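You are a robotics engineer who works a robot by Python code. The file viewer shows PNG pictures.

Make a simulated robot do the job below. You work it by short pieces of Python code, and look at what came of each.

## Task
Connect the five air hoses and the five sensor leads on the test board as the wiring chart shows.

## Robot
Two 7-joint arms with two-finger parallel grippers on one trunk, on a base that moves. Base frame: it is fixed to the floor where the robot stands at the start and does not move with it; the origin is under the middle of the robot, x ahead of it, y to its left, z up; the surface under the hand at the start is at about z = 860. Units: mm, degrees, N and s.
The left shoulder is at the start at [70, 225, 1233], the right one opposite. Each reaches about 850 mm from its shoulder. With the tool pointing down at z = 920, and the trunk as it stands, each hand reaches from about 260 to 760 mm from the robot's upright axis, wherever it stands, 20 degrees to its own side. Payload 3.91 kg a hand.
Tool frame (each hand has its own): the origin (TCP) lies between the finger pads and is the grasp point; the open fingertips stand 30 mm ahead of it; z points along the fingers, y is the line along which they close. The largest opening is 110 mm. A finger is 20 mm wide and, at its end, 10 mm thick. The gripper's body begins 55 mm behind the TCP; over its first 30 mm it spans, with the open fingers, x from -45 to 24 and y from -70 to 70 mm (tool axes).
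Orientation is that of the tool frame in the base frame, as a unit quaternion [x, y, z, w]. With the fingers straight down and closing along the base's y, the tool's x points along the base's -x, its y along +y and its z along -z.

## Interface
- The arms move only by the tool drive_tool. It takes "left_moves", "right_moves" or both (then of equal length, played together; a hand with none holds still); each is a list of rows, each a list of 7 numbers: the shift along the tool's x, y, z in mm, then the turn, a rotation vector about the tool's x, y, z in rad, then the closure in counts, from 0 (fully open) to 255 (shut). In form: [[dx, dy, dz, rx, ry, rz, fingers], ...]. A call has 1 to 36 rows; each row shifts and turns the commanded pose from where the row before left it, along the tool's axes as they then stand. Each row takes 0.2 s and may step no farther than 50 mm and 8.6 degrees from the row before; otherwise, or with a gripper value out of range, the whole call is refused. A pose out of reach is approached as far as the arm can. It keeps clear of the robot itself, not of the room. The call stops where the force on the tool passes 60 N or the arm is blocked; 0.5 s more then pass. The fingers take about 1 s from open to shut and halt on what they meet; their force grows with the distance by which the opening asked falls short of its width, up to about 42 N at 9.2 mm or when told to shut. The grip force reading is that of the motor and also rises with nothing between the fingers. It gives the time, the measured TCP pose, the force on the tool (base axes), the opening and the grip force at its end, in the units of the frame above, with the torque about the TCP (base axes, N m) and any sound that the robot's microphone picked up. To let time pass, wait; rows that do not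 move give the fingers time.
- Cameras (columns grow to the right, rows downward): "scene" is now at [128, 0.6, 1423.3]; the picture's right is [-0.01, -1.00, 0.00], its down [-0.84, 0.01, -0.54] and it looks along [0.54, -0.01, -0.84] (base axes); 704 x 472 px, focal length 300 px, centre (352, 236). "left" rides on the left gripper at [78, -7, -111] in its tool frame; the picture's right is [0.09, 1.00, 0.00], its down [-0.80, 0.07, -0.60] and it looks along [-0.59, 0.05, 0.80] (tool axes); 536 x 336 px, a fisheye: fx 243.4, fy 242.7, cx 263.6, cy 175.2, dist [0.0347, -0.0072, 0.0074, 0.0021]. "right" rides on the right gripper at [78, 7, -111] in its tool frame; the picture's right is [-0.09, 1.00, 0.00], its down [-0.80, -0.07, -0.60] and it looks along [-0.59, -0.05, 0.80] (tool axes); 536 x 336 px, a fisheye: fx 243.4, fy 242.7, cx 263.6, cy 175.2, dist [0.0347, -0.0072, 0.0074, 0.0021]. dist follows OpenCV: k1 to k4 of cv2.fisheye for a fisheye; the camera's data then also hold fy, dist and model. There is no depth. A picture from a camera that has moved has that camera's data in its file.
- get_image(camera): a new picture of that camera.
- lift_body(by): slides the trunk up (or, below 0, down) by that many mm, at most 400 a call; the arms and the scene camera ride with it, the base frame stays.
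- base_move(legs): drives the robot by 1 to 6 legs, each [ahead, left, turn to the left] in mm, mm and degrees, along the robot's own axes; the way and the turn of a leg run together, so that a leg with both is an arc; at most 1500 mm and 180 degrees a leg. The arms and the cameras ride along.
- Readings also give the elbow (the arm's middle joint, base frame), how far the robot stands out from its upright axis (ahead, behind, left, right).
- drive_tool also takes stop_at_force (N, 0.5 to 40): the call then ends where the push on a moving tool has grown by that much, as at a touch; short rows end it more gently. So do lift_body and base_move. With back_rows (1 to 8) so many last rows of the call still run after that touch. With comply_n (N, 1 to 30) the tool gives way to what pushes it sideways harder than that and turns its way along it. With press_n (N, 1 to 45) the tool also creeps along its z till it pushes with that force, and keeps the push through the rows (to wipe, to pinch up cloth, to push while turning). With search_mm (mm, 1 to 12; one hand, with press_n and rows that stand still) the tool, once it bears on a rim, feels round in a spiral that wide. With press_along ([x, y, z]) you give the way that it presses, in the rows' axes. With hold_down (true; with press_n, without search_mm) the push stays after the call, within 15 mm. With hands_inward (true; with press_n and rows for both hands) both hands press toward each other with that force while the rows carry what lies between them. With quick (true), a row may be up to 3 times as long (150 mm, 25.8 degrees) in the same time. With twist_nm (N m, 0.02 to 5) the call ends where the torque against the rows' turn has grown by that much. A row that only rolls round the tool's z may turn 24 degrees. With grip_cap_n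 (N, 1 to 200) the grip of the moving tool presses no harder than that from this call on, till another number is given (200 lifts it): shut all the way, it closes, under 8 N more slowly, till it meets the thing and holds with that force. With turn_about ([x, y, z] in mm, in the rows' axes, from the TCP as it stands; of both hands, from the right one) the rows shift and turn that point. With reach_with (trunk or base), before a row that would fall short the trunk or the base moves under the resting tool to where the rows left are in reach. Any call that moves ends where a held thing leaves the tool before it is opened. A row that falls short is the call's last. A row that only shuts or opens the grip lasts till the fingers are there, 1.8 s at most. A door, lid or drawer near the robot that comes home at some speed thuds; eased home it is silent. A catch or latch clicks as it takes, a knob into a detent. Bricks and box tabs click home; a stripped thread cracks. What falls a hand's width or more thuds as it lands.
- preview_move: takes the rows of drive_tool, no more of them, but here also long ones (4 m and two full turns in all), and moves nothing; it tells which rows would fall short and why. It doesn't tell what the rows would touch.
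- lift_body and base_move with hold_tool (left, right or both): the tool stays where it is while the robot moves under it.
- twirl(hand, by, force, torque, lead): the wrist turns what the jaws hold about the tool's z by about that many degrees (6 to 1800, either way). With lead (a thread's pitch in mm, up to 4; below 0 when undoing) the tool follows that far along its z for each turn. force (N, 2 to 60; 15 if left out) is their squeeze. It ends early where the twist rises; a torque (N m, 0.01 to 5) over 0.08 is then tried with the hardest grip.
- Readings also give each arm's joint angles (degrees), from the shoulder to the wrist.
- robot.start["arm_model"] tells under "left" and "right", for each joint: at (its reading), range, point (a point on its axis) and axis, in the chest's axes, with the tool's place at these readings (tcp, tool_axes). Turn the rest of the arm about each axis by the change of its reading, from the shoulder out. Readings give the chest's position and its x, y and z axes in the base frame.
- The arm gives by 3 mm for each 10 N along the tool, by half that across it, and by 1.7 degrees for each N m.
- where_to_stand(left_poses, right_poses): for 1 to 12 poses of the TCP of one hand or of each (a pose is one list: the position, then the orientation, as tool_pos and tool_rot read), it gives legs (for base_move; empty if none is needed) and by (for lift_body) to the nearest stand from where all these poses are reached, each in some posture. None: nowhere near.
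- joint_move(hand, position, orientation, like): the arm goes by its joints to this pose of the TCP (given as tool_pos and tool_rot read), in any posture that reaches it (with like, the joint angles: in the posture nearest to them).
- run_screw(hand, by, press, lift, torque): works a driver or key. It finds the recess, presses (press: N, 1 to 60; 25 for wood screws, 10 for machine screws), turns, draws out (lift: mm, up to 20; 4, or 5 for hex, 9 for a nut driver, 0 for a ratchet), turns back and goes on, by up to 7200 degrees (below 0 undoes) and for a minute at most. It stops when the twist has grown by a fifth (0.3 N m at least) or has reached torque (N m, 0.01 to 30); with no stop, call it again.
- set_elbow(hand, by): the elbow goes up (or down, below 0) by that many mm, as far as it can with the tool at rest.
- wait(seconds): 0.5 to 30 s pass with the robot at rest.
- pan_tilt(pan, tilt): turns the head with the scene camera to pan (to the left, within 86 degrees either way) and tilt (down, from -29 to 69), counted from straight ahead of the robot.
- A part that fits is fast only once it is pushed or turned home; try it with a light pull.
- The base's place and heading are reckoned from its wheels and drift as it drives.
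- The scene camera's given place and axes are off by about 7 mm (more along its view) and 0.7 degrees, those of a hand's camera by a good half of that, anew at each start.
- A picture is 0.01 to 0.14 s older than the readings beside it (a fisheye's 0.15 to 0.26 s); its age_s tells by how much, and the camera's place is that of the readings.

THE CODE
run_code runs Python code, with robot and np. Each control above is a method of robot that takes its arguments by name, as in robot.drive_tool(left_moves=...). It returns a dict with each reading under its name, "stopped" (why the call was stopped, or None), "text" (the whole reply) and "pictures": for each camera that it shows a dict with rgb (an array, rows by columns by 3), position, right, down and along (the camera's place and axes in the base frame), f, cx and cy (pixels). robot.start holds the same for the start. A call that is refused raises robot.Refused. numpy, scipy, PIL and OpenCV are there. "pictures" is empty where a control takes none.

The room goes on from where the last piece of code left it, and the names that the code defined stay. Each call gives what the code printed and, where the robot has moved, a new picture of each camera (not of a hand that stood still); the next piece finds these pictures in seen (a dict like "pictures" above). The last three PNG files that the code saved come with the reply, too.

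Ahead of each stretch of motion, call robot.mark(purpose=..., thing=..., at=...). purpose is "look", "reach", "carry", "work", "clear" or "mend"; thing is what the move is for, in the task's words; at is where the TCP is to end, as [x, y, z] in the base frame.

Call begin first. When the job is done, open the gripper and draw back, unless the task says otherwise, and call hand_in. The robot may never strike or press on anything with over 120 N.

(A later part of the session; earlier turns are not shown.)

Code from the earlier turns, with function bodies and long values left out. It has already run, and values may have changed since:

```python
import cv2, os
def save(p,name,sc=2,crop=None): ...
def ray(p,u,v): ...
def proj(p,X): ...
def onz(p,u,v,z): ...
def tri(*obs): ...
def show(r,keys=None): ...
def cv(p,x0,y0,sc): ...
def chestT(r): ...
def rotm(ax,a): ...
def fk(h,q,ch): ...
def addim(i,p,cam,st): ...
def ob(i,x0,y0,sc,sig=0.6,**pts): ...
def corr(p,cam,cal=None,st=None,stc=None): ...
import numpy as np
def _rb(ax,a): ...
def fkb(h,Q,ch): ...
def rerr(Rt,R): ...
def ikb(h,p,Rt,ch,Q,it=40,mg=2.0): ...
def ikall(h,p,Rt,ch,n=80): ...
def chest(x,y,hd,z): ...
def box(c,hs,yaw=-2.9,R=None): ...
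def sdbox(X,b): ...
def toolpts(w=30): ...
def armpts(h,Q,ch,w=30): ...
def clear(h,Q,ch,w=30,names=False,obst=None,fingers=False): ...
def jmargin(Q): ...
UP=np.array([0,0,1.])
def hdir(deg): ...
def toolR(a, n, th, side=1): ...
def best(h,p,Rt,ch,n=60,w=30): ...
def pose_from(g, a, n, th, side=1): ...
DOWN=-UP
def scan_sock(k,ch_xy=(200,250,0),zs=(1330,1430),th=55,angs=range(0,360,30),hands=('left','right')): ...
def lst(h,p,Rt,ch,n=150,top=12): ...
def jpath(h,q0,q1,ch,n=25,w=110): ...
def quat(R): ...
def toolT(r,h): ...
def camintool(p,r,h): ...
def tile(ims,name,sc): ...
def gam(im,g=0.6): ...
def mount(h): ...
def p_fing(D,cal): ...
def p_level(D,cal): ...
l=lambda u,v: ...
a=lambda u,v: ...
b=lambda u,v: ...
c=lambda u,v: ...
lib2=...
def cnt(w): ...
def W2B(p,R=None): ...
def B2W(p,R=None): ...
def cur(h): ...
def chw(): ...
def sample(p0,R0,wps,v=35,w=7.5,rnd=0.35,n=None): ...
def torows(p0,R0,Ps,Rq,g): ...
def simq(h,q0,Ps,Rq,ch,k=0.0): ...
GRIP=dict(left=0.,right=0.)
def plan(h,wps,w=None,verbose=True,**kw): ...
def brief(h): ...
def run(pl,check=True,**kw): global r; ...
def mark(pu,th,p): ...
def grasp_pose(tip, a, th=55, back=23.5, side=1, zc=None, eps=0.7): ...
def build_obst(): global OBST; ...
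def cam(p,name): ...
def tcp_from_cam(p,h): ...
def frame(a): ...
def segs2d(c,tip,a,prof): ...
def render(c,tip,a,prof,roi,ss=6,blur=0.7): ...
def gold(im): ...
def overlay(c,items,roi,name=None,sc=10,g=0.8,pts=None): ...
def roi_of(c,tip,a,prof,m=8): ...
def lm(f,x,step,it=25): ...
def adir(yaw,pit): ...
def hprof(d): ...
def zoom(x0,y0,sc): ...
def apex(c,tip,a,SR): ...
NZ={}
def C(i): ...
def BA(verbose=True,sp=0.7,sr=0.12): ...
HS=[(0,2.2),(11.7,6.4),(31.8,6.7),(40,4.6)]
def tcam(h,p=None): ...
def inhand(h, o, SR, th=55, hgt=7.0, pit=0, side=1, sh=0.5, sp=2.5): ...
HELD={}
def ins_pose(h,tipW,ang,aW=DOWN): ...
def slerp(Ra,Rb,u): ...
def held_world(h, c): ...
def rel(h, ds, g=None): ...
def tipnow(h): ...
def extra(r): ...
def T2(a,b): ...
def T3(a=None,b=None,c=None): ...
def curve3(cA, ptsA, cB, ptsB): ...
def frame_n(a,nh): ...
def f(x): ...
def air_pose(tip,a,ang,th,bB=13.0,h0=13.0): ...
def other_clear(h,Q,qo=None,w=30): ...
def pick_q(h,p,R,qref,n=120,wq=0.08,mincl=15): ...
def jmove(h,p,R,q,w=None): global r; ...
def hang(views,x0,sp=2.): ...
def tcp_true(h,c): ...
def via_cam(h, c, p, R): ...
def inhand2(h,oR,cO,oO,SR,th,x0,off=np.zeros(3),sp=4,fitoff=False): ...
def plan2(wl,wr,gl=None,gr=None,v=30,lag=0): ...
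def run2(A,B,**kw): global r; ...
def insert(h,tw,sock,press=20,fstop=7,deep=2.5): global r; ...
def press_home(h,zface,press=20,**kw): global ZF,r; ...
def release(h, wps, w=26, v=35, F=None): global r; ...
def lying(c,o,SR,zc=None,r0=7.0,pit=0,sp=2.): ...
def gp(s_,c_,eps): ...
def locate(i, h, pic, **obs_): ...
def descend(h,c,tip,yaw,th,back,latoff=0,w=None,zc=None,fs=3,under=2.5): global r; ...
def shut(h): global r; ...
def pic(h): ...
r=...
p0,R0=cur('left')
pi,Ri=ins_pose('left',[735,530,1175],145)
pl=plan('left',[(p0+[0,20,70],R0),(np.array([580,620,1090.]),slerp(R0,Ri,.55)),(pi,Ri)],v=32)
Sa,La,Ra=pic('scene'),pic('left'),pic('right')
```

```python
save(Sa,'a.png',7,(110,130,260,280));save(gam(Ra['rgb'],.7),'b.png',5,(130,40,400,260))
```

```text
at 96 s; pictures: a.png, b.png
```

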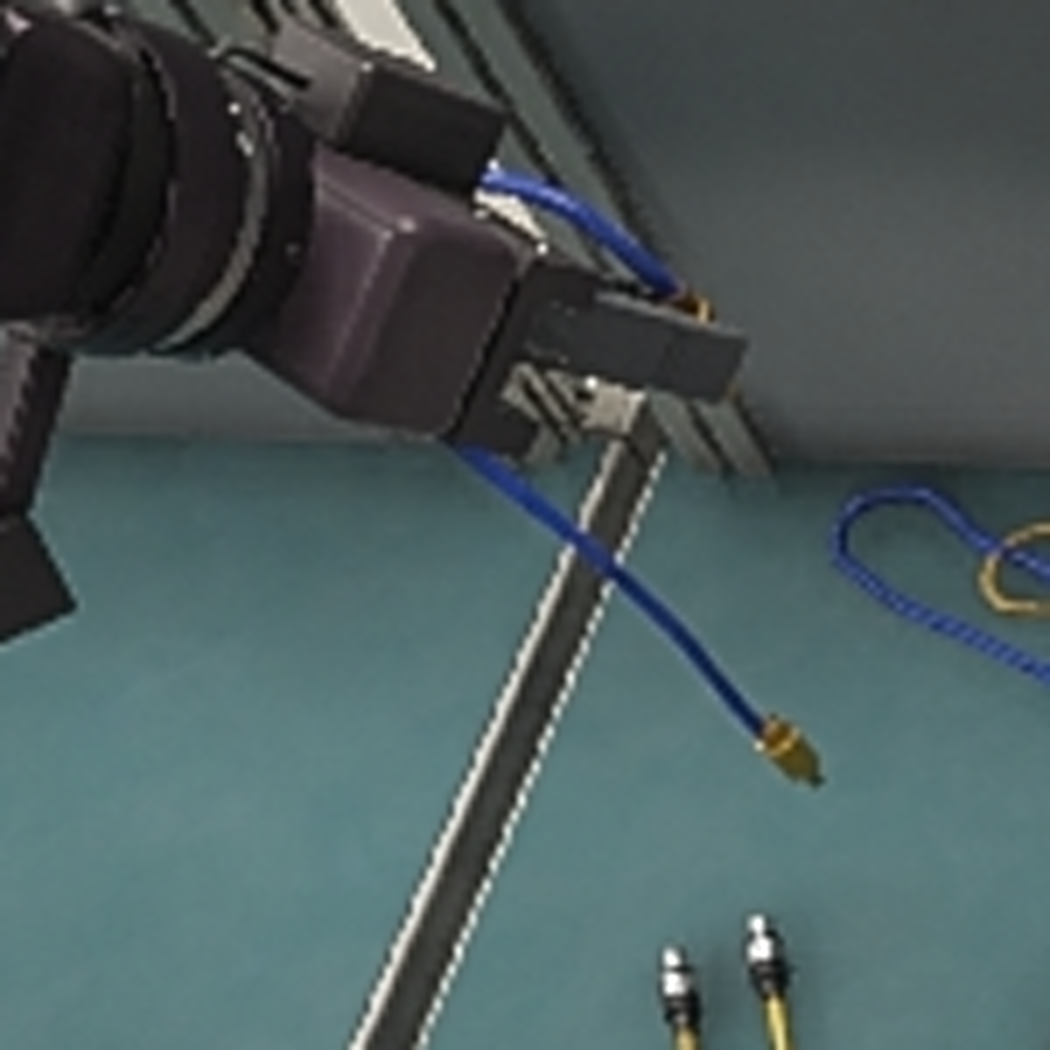

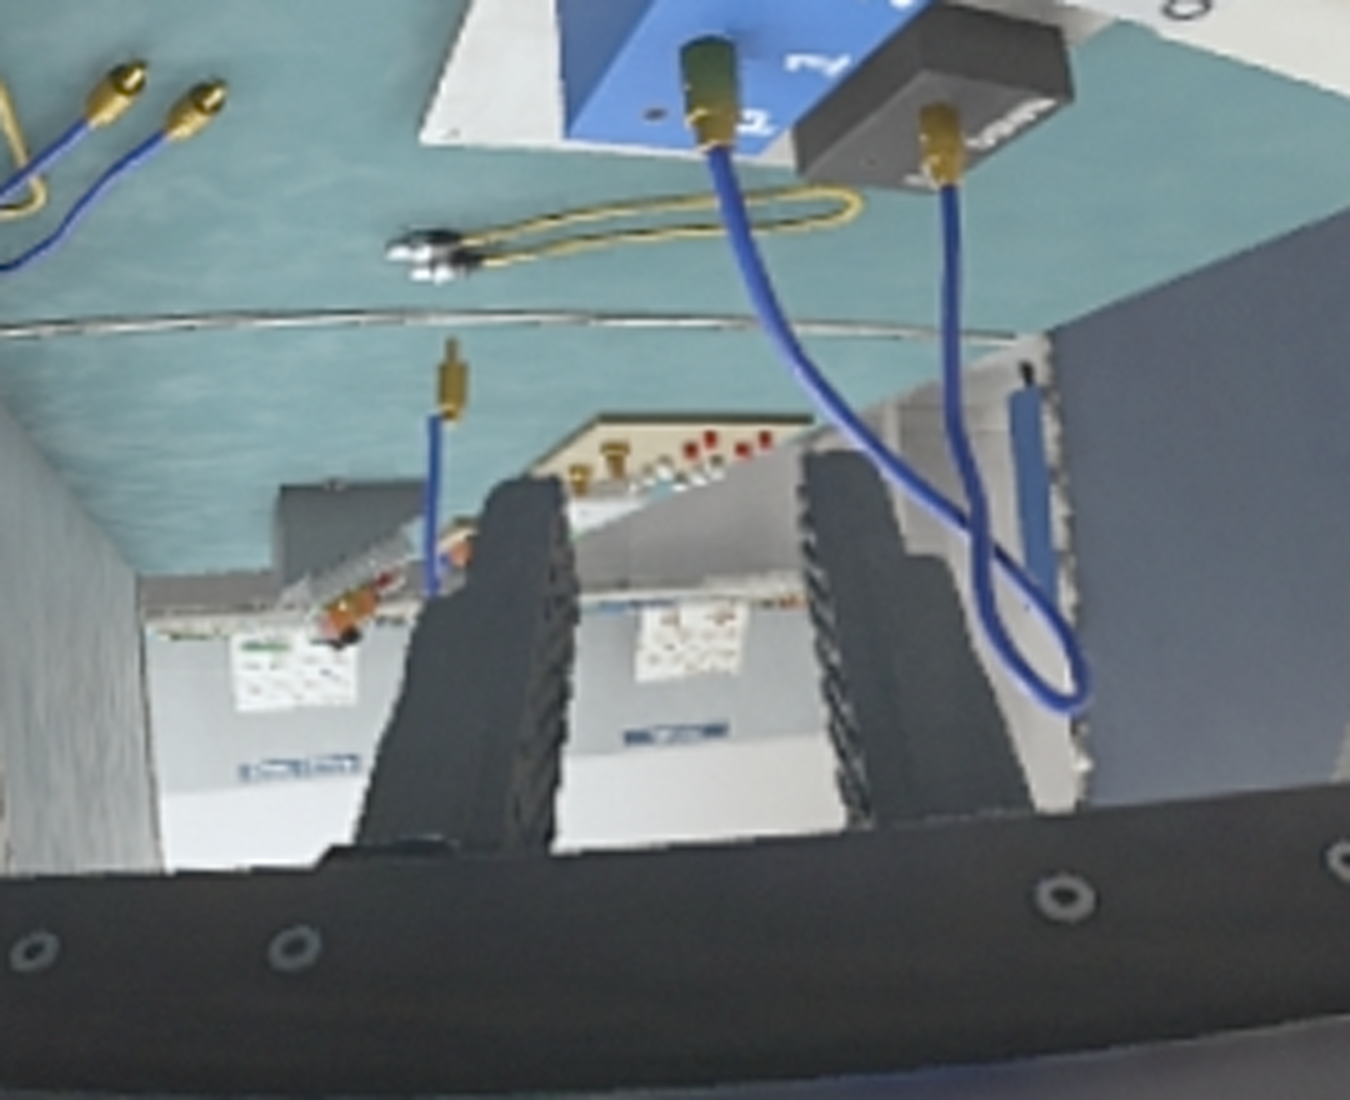

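```python
cs,cr=cam(Sa,'scene'),cam(Ra,'right');zs_=zoom(110,130,7);zr=zoom(130,40,5)
tipX=tri((cs,*zs_((820,783))[0]),(cr,*zr((452,338))[0]));print(tipX,tri((cs,*zs_((770,735))[0]),(cr,*zr((452,420))[0])))
tp=tipnow('left');print('held tip',tp,'offset',tipX[0]-tp)
ch=chw();qL=np.array(r['left_joint angles'])
for tgt in([740,380,1000],[760,330,1000],[720,420,1000]):
    d=np.array(tgt)-tipX[0];p0,R0=cur('left');print(tgt,tp+d)
    pl=plan('left',[(p0+d,R0)])
    for ang in(270,285):
        pg,Rg=air_pose(np.array(tgt,float),DOWN,ang,45);q,ok=simq('right',r['right_joint angles'],*sample(*cur('right'),[(pg,Rg)]),ch)
        print('  ',ang,ok.all(),np.round(q[-1]),clear('right',q[-1:],ch,names=True),other_clear('right',q[-1:],pl['Q'][-1]))
```

```text
(array([723.5, 575.4, 946.1]), [19.9, 19.9]) (array([723.5, 581.7, 980.6]), [18.9, 18.9])
held tip [ 733.9  529.  1177.2] offset [ -10.4   46.4 -231.1]
[740, 380, 1000] [ 750.4  333.6 1231.1]
plan 8 rows ok True clear 164 self@7 jm 1 qend [ 72  42 -55 110 -83 -20 113]
   270 True [ 70.  12. -96.  64. -37.  16.  51.] (array([104.]), array(['self'], dtype='<U5')) [68.2]
   285 True [  75.    3. -105.   48.  -41.   36.   40.] (array([87.5]), array(['self'], dtype='<U5')) [57.3]
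[760, 330, 1000] [ 770.4  283.6 1231.1]
plan 9 rows ok True clear 147 self@8 jm 1 qend [ 75  32 -58 102 -83 -25 114]
   270 True [ 71.  17. -97.  63. -38.  21.  48.] (array([115.1]), array(['self'], dtype='<U5')) [66.8]
   285 True [  76.    7. -107.   47.  -42.   41.   37.] (array([96.6]), array(['self'], dtype='<U5')) [50.6]
[720, 420, 1000] [ 730.4  373.6 1231.1]
plan 7 rows ok True clear 178 self@6 jm 1 qend [ 69  51 -50 116 -83 -17 111]
   270 True [ 69.   8. -96.  64. -37.  12.  54.] (array([94.3]), array(['self'], dtype='<U5')) [68.1]
   285 True [  74.   -1. -103.   48.  -41.   32.   43.] (array([79.5]), array(['self'], dtype='<U5')) [61.1]
at 96 s; pictures: none, as the robot has not moved
```

```python
ims=[]
for k in range(10):
    x=robot.get_image(camera='right');ims.append(gam(x['pictures']['right']['rgb'][95:165,190:250],.7));print(x.get('clock'),end=' ')
tile(ims,'a.png',2.6)
```

```text
None None None None None None None None None None
at 99 s; pictures: a.png
```

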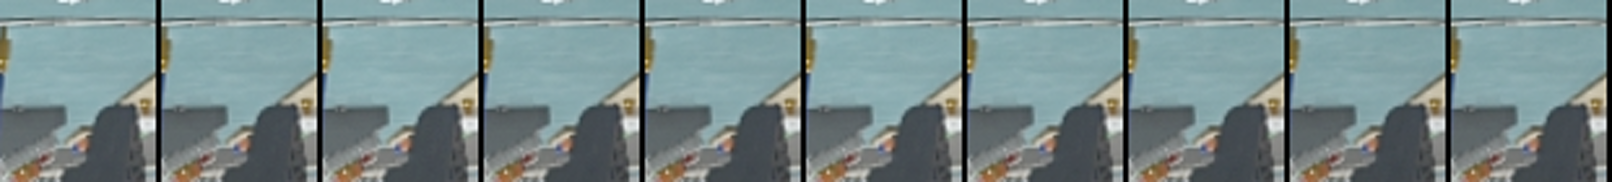

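```python
Sa,La,Ra=pic('scene'),pic('left'),pic('right')
save(Sa,'a.png',7,(110,130,260,280));save(gam(Ra['rgb'],.7),'b.png',8,(140,70,260,200));save(La,'c.png',2)
```

```text
at 99 s; pictures: a.png, b.png, c.png
```

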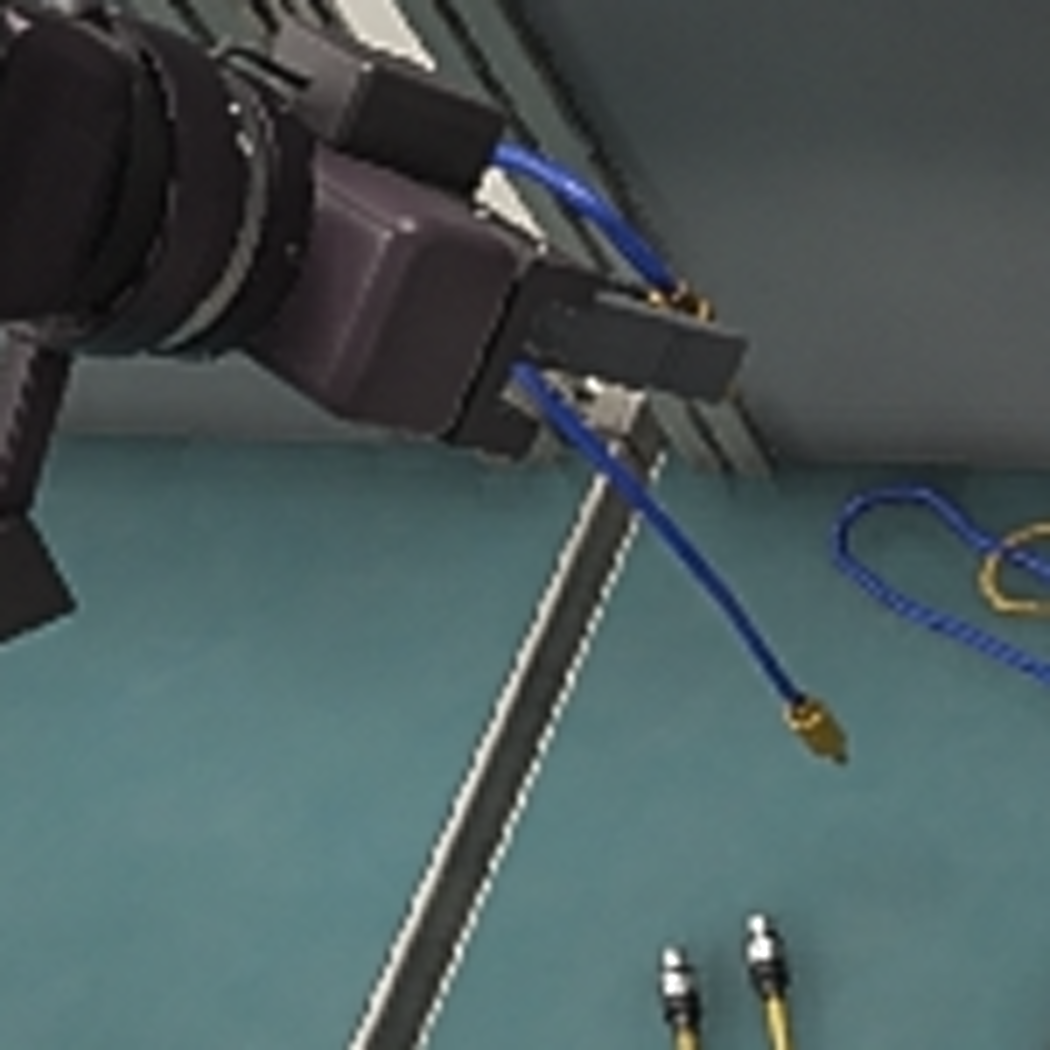

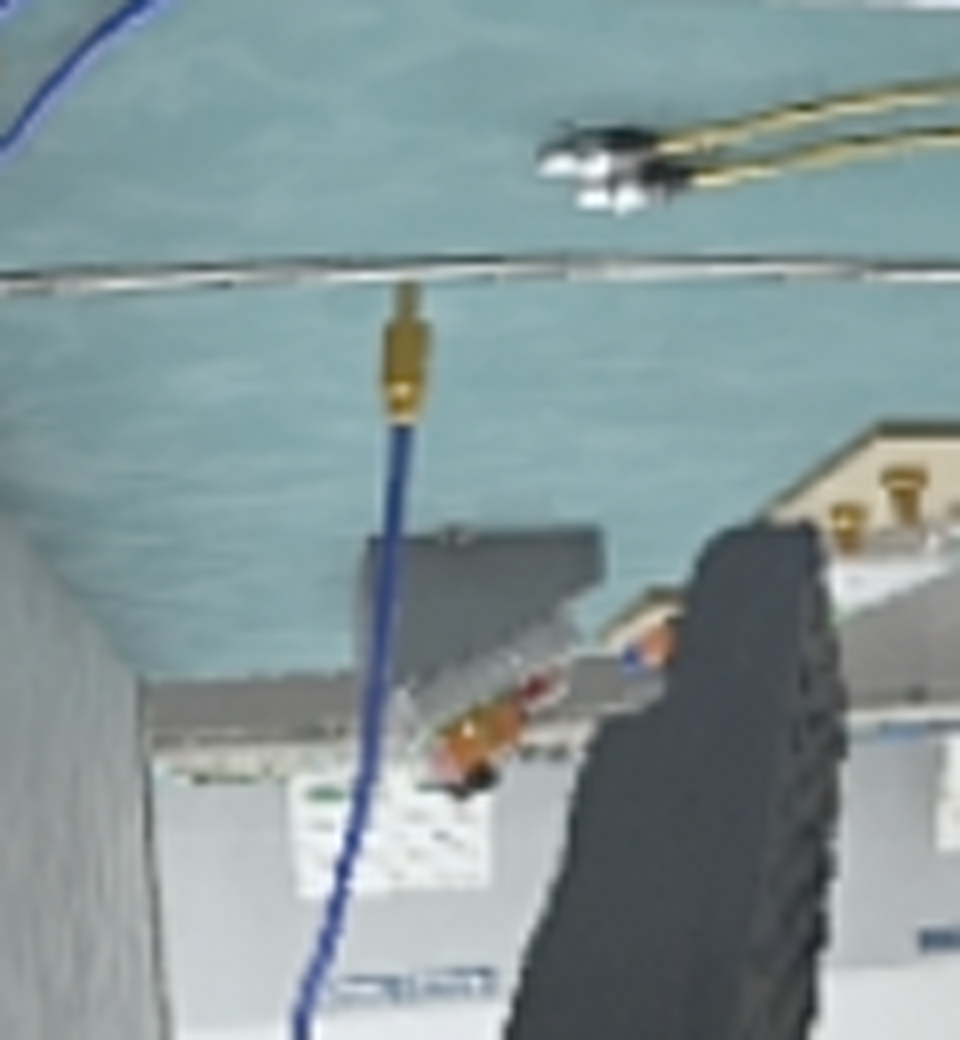

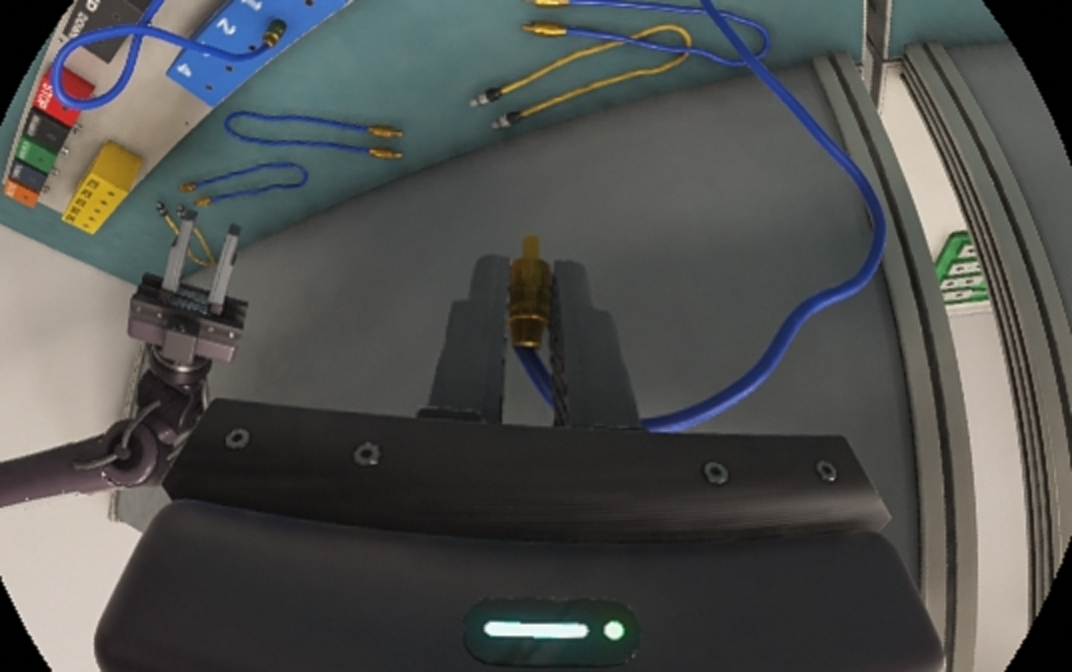

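```python
cs,cr=cam(Sa,'scene'),cam(Ra,'right');zs_=zoom(110,130,7);zr=zoom(140,70,8)
tipX=tri((cs,*zs_((843,762))[0]),(cr,*zr((407,284))[0]));print(tipX,tri((cs,*zs_((800,705))[0]),(cr,*zr((401,425))[0])))
tp=tipnow('left');offX=tipX[0]-tp;print('held tip',tp,'offset',offX)
for tgt,ang in(([765,350,965],125),([765,350,965],110),([770,380,965],120)):
    o2=rotm(UP,np.radians(ang-145))@offX;pi,Ri=ins_pose('left',np.array(tgt)-o2,ang);print(tgt,ang,np.array(tgt)-o2)
    pl=plan('left',[(pi,Ri)])
    X,rad=armpts('left',pl['Q'],chw());print('   arch',(np.linalg.norm(X-np.array([580,345,1120.]),axis=-1)-rad).min())
    pg,Rg=air_pose(np.array(tgt,float),DOWN,272,55);q,ok=simq('right',r['right_joint angles'],*sample(*cur('right'),[(pg,Rg)]),ch)
    print('  ',ok.all(),np.round(q[-1]),clear('right',q[-1:],ch,names=True),other_clear('right',q[-1:],pl['Q'][-1]))
```

```text
(array([771.4, 592.5, 920.6]), [0.4, 0.4]) (array([773.5, 595.6, 959.7]), [1.2, 1.2])
held tip [ 733.9  529.  1177.2] offset [  37.6   63.5 -256.6]
[765, 350, 965] 125 [ 708.   303.2 1221.6]
plan 8 rows ok True clear 163 self@7 jm 1 qend [ 67  42 -50 113 -83 -12  96]
   arch 153.41734512808304
   True [  73.    5. -104.   50.  -42.   21.   49.] (array([90.1]), array(['self'], dtype='<U5')) [52.1]
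[765, 350, 965] 110 [ 697.8  319.5 1221.6]
plan 8 rows ok True clear 169 self@7 jm 1 qend [ 67  45 -49 109 -83  -1  77]
   arch 147.10827193521666
   True [  73.    5. -104.   50.  -42.   21.   49.] (array([90.1]), array(['self'], dtype='<U5')) [73.4]
[770, 380, 965] 120 [ 709.1  338.3 1221.6]
plan 7 rows ok True clear 172 self@6 jm 1 qend [ 64  47 -46 111 -83  -6  85]
   arch 154.95144615887276
   True [  73.   -2. -105.   42.  -42.   23.   49.] (array([75.7]), array(['self'], dtype='<U5')) [57.1]
at 99 s; pictures: none, as the robot has not moved
```

```python
_src=lib2[lib2.index('def sample'):lib2.index('def torows')]
exec(_src.replace('n=None):','n=None,ramp=None):').replace("N=n or int(np.ceil(T[-1]+1.5))","N=n or int(np.ceil(T[-1]+(ramp-.5 if ramp else 1.5)))").replace("vel=np.minimum(1,np.minimum((np.arange(N)+1)/2.2,(N-np.arange(N))/2.6))","vel=np.minimum(1,np.minimum((np.arange(N)+1)/(ramp or 2.2),(N-np.arange(N))/(ramp or 2.6)))"))
def plan2(wl,wr,gl=None,gr=None,v=30,lag=0,ramp=None,nmin=0):
    n=max(len(sample(*cur('left'),wl,v=v,ramp=ramp)[0])+max(-lag,0),len(sample(*cur('right'),wr,v=v,ramp=ramp)[0])+max(lag,0),nmin)
    A=plan('left',wl,w=gl,v=v,n=n-max(-lag,0),ramp=ramp);B=plan('right',wr,w=gr,v=v,n=n-max(lag,0),ramp=ramp)
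    for P,k in((A,-lag),(B,lag)):
        if k>0: P['rows']=[[0,0,0,0,0,0,GRIP[P['h']]]]*k+P['rows'];P['Q']=np.concatenate([np.tile(r[P['h']+'_joint angles'],(k,1)),P['Q']])
    ch=chw();X,ra=armpts('left',A['Q'],ch);Y,rb=armpts('right',B['Q'],ch)
    oc=(np.linalg.norm(X[:,:,None]-Y[:,None],axis=-1)-ra[None,:,None]-rb[None,None]).min((1,2));print('between arms',oc.min().round(),oc.argmin())
    return A,B
tgt=np.array([760,350,965.]);ang=118
o2=rotm(UP,np.radians(ang-145))@offX;pi,Ri=ins_pose('left',tgt-o2,ang)
pg,Rg=air_pose(tgt,DOWN,272,55)
A,B=plan2([(pi,Ri)],[(pg+[0,-75,15],Rg)],gr=36,ramp=5,v=28)
mark('reach','air hose 2, free plug',pg)
run2(A,B);robot.wait(seconds=2)
ims=[]
for k in range(5): ims.append(gam(pic('right')['rgb'][60:190,215:315],.7))
tile(ims,'a.png',3)
```

```text
plan 13 rows ok True clear 166 self@12 jm 1 qend [ 66  44 -48 113 -83  -7  88]
plan 13 rows ok True clear 111 wall@0 jm 40 qend [  75   19 -103   63  -43   20   47]
between arms 125.0 12
left t 102.3 stop None pos [ 690.3  325.4 1264.3] F [-0.7, -0.5, -1.0] w 12.7 gf 42.0 q [ 78  50 -64 115 -74  -1  91] elb [477.5, 693.5, 1395.0] chest z 1430.2 {}
  err [ 1.2 -1.2 -0.6]
right t 102.3 stop None pos [ 760.   261.5 1024.5] F [0.7, -0.2, -0.2] w 35.4 gf 0.0 q [  76   19 -102   64  -44   20   47] elb [547.7, -56.7, 1354.8] chest z 1430.2 {}
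  err [-0.4 -1.1  1.2]
at 107 s; pictures: scene, right, left, a.png
```

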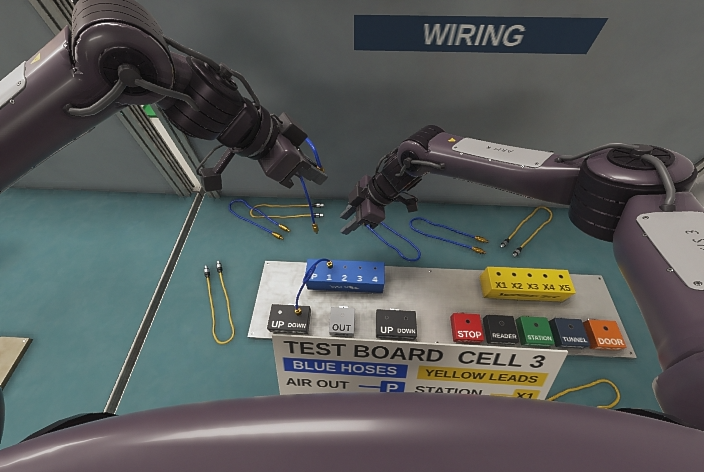

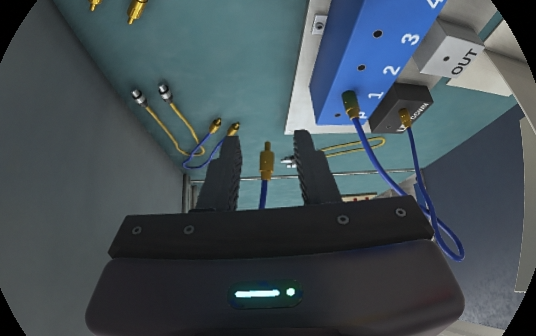

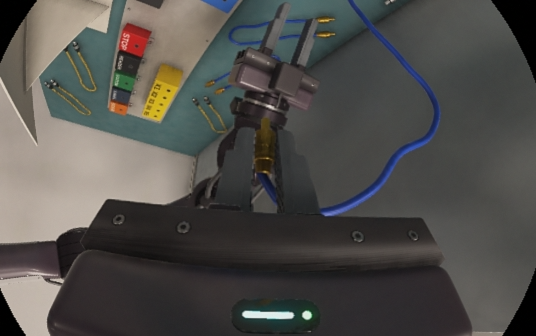

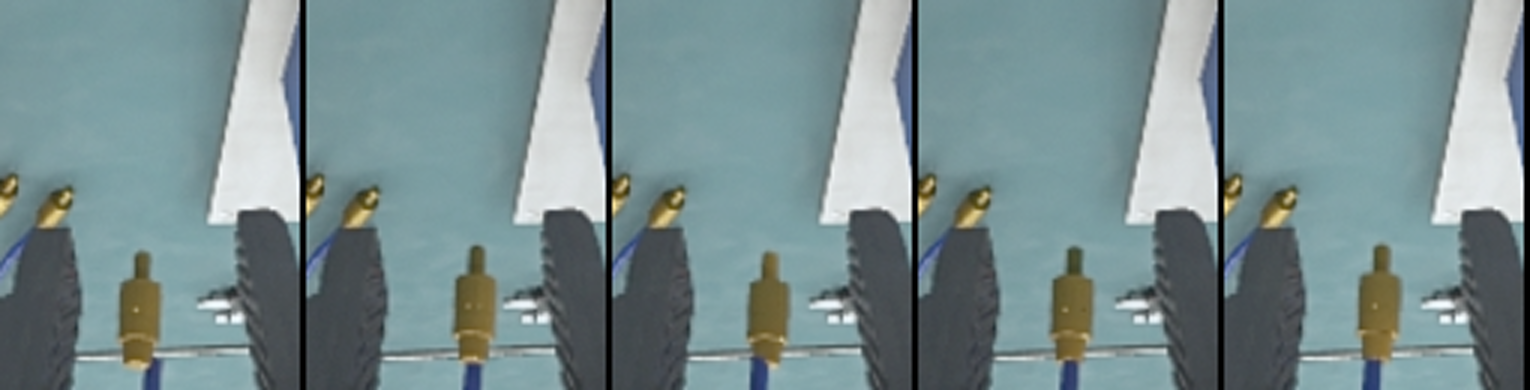

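```python
robot.wait(seconds=3)
X_=[pic('right') for k in range(3)];Ra=X_[-1];Sa=pic('scene')
tile([gam(x['rgb'][130:195,248:288],.7) for x in X_],'a.png',12);save(Sa,'b.png',14,(295,205,335,245));save(gam(Ra['rgb'],.8),'c.png',7,(280,0,470,140))
```

```text
at 110 s; pictures: scene, a.png, b.png, c.png
```

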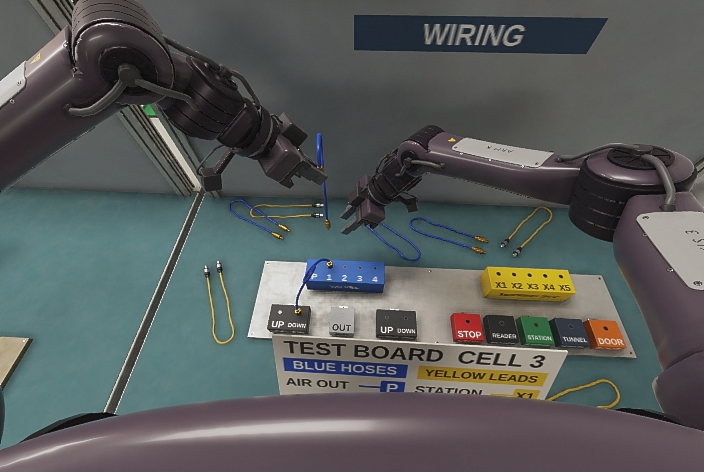

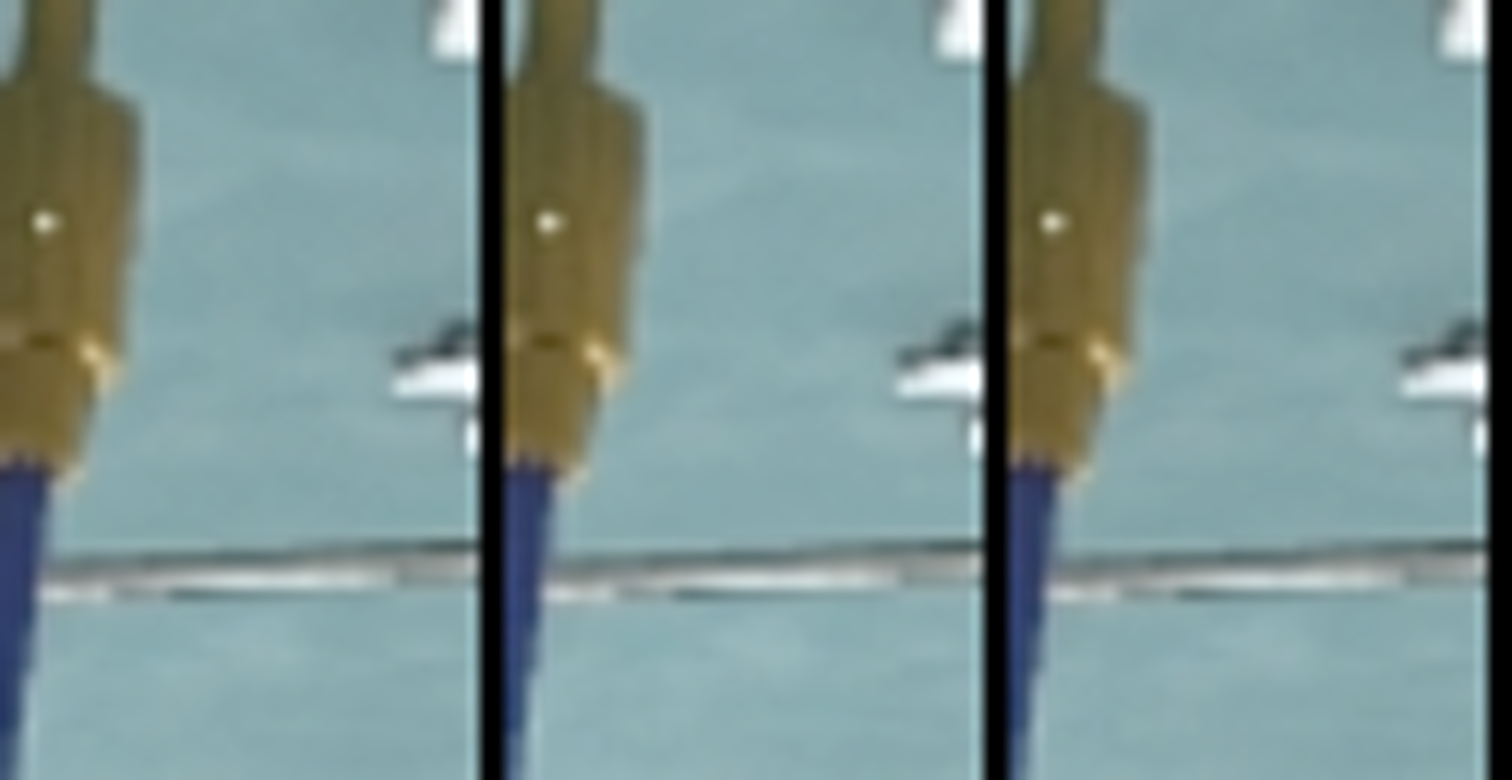

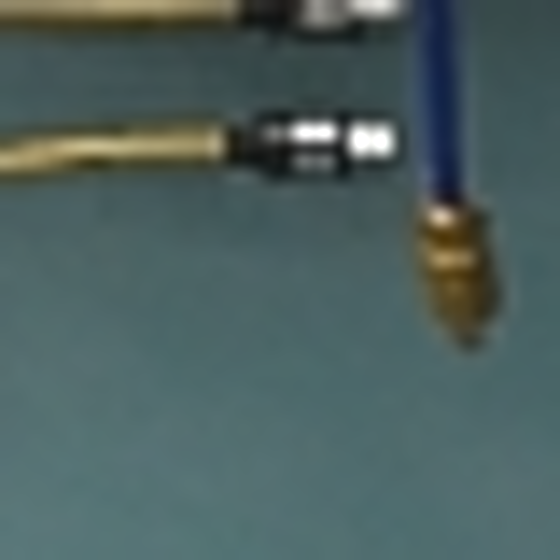

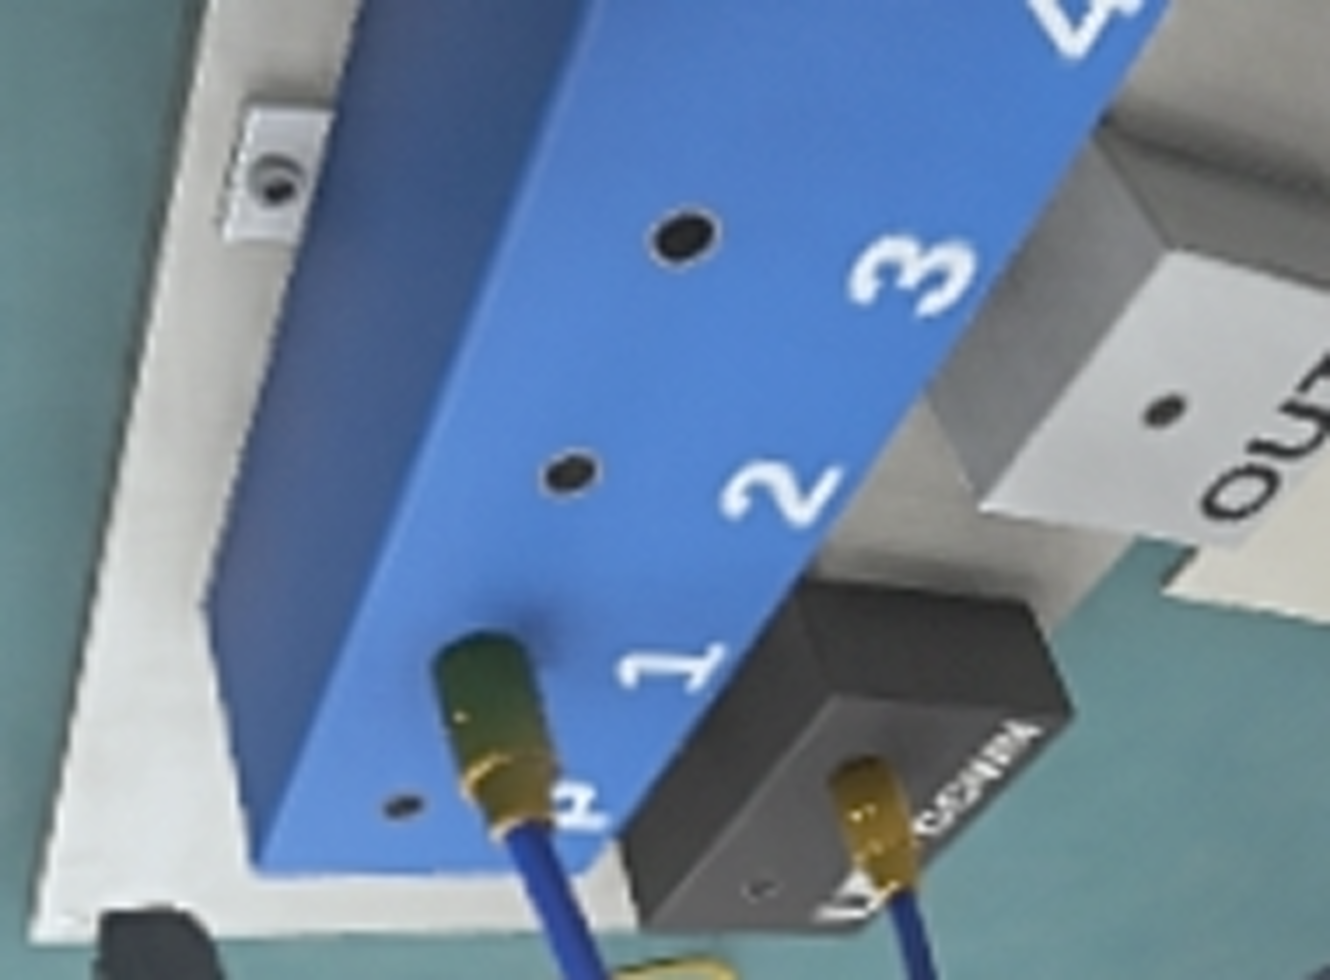

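```python
robot.wait(seconds=2)
Rb_=pic('right');Sb=pic('scene')
tile([gam(x['rgb'][110:185,225:285],.7) for x in (Ra,Rb_)],'a.png',12);tile([x['rgb'][205:245,305:345] for x in(Sa,Sb)],'b.png',14)
```

```text
at 112 s; pictures: scene, a.png, b.png
```

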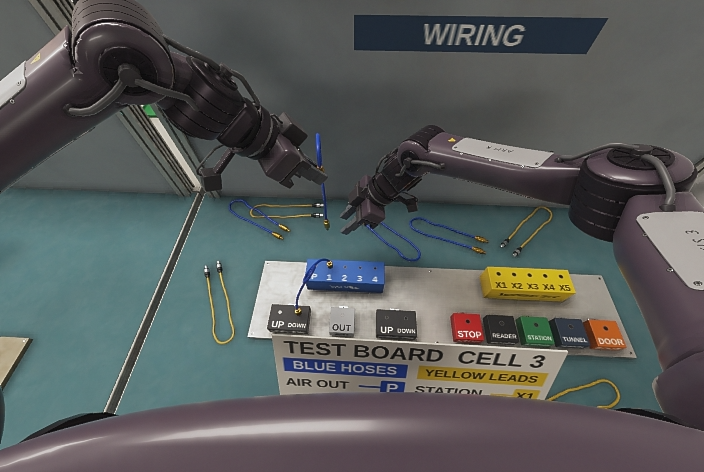

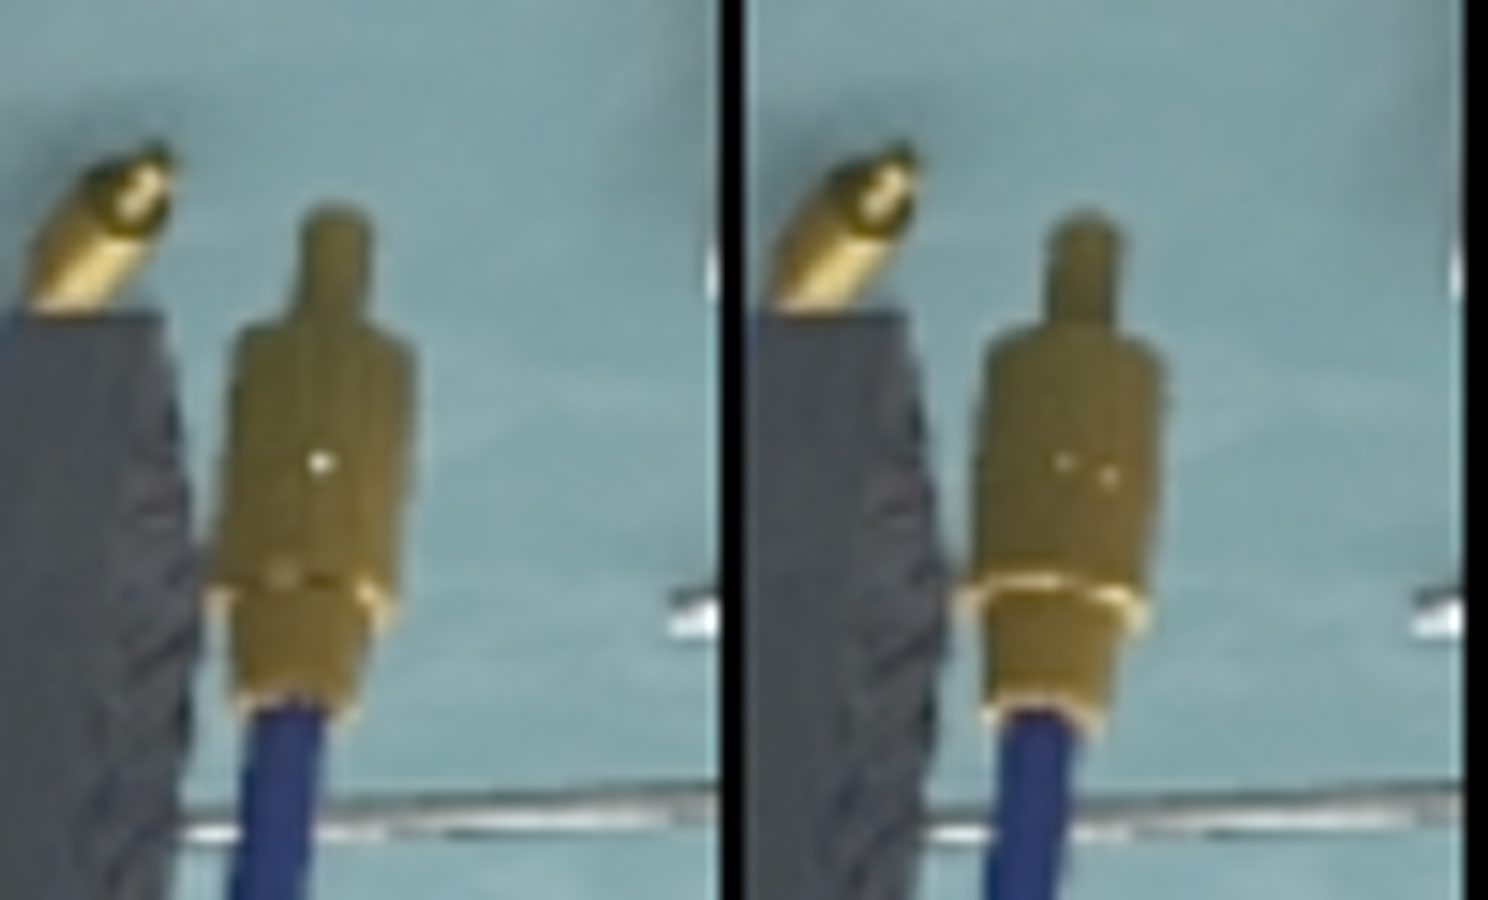

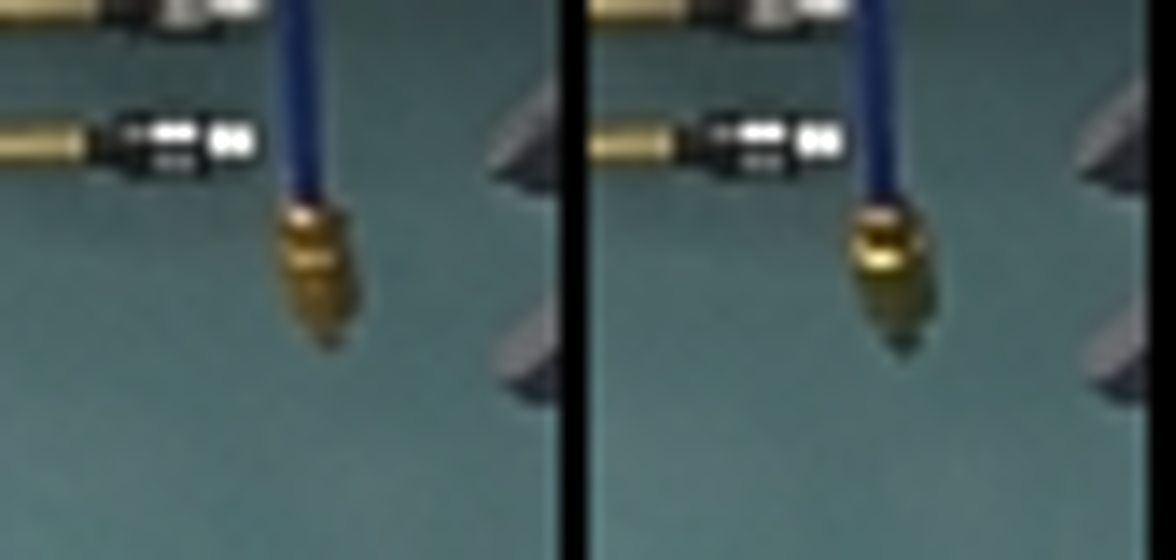

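```python
addim('R22',Rb_,'right',1)
ob('R22',280,0,7,P=(403,805),V2=(570,473),V3=(684,238),OUT=(1164,411),AU=(760,888),bBL=(32,941),sig=0.35)
BA(False,sp=1.2,sr=0.2);print(NZ['R22'].round(2).tolist())
cr=C('R22');cs=cam(Sb,'scene')
oR=zoom(225-62,110,12)((1088,210),(1077,324),(1056,580),(1042,705));oS=zoom(305-42,205,14)((907,352),(None,None),(None,None),(880,205))
hang([(cr,oR,HS,.4)],[770,320,965])
Xt,Xa=hang([(cr,oR,HS,.4),(cs,oS,[(0,0),(1,0),(2,0),(40,0)],.8)],[770,320,965])
pg,Rg=via_cam('right',cr,*air_pose(Xt,DOWN,272,55,bB=13.3,h0=14))
p0,R0=cur('right')
pl=plan('right',[(pg+[0,-35,8],Rg),(pg,Rg)],v=20);print(other_clear('right',pl['Q']).min())
if run(pl):
    Ra=pic('right');Sa=pic('scene');tile([gam(Ra['rgb'][100:200,225:305],.6),cv2.resize(Sa['rgb'][205:245,305:345],None,fx=2.5,fy=2.5,interpolation=cv2.INTER_CUBIC)],'a.png',9)
```

```text
[1.02, 0.25, -0.05, 0.09, -0.01, 0.04]
[771.5 319.4 962.2  -6.3   0.7] [-0.6  0.1 -0.2 -0.3 -0.1  0.2  0.9 -0.  -3.2  0.3]
[771.7 321.8 960.7  -6.5  -0.6] [-0.6  0.1 -0.2 -0.  -0.   0.2  0.9 -0.4 -0.3 -0.6  0.4 -0.2 -3.2 -0.3]
plan 5 rows ok True clear 97 self@4 jm 31 qend [  73    8 -104   51  -42   22   47]
90.1121237792641
right t 113.1 stop None pos [ 771.5  312.5 1003.9] F [0.5, 0.1, 0.3] w 35.4 gf 0.0 q [  73    8 -103   52  -43   21   47] elb [555.7, -0.9, 1342.8] chest z 1430.8 {}
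  err [ 0.7  2.5 -1. ] rot [-0.  -0.2  0.1]
at 113 s; pictures: scene, right, a.png
```

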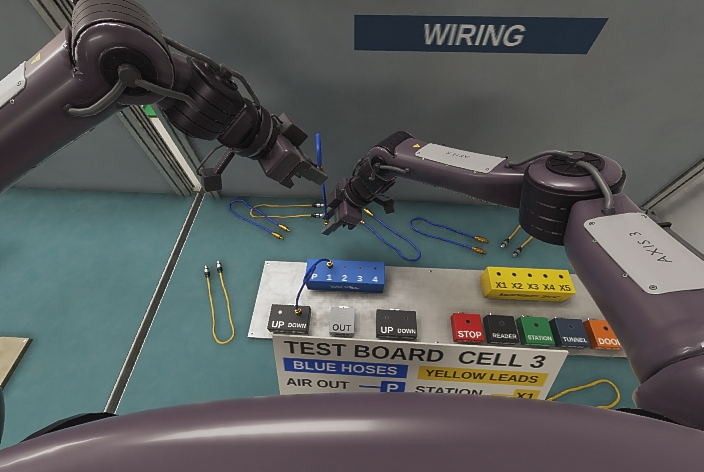

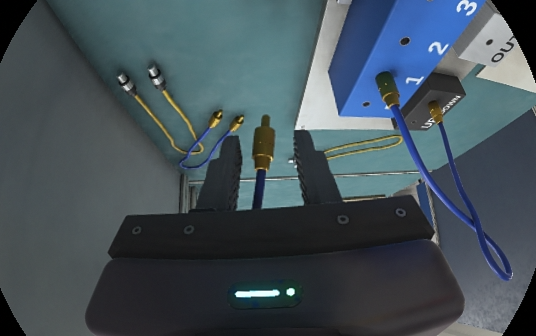

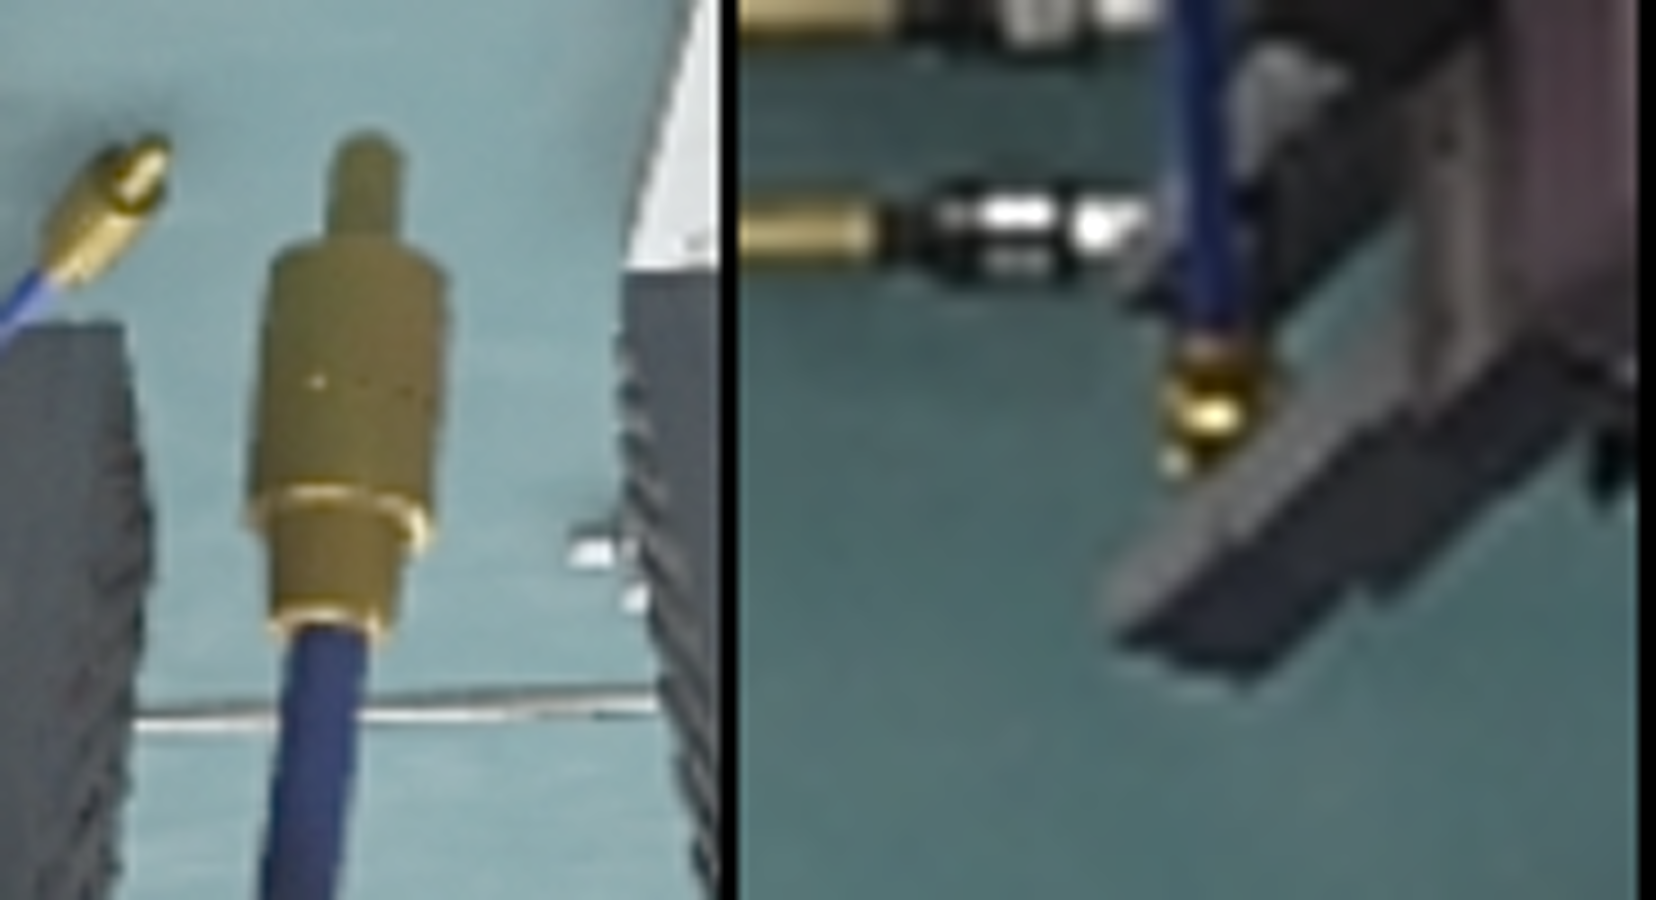

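```python
inhand('right',zoom(225,100,9)((370,128),(362,238),(340,490),(328,612)),HS,th=55,hgt=15,sh=3,sp=3)
cs=cam(Sa,'scene');crr=cam(Ra,'right')
cab=curve3(crr,zoom(225,100,9)((328,630),(315,760),(300,890)),cs,np.array([(326.3,228),(325.6,215),(324.7,205)]));print(cab)
shut('right')
Ra=pic('right');Sa=pic('scene');tile([gam(Ra['rgb'][100:200,225:305],.6),cv2.resize(Sa['rgb'][205:245,305:345],None,fx=2.5,fy=2.5,interpolation=cv2.INTER_CUBIC)],'a.png',9)
```

```text
inhand [25.3 14.5  2.  -0.2 -7.2] res [-0.3  0.5 -0.3 -0.9  0.2 -0.1  0.8  0.4 -0.2 -0.1  2.  -3.6]
[(array([ 775.9,  322.4, 1000.9]), 0.0), (array([ 777.3,  322. , 1010.4]), 0.1), (array([ 778.7,  321.8, 1019.4]), 0.0)]
shut 12.6 42.0 [0.0, -0.2, -0.7]
at 114 s; pictures: scene, right, a.png
```

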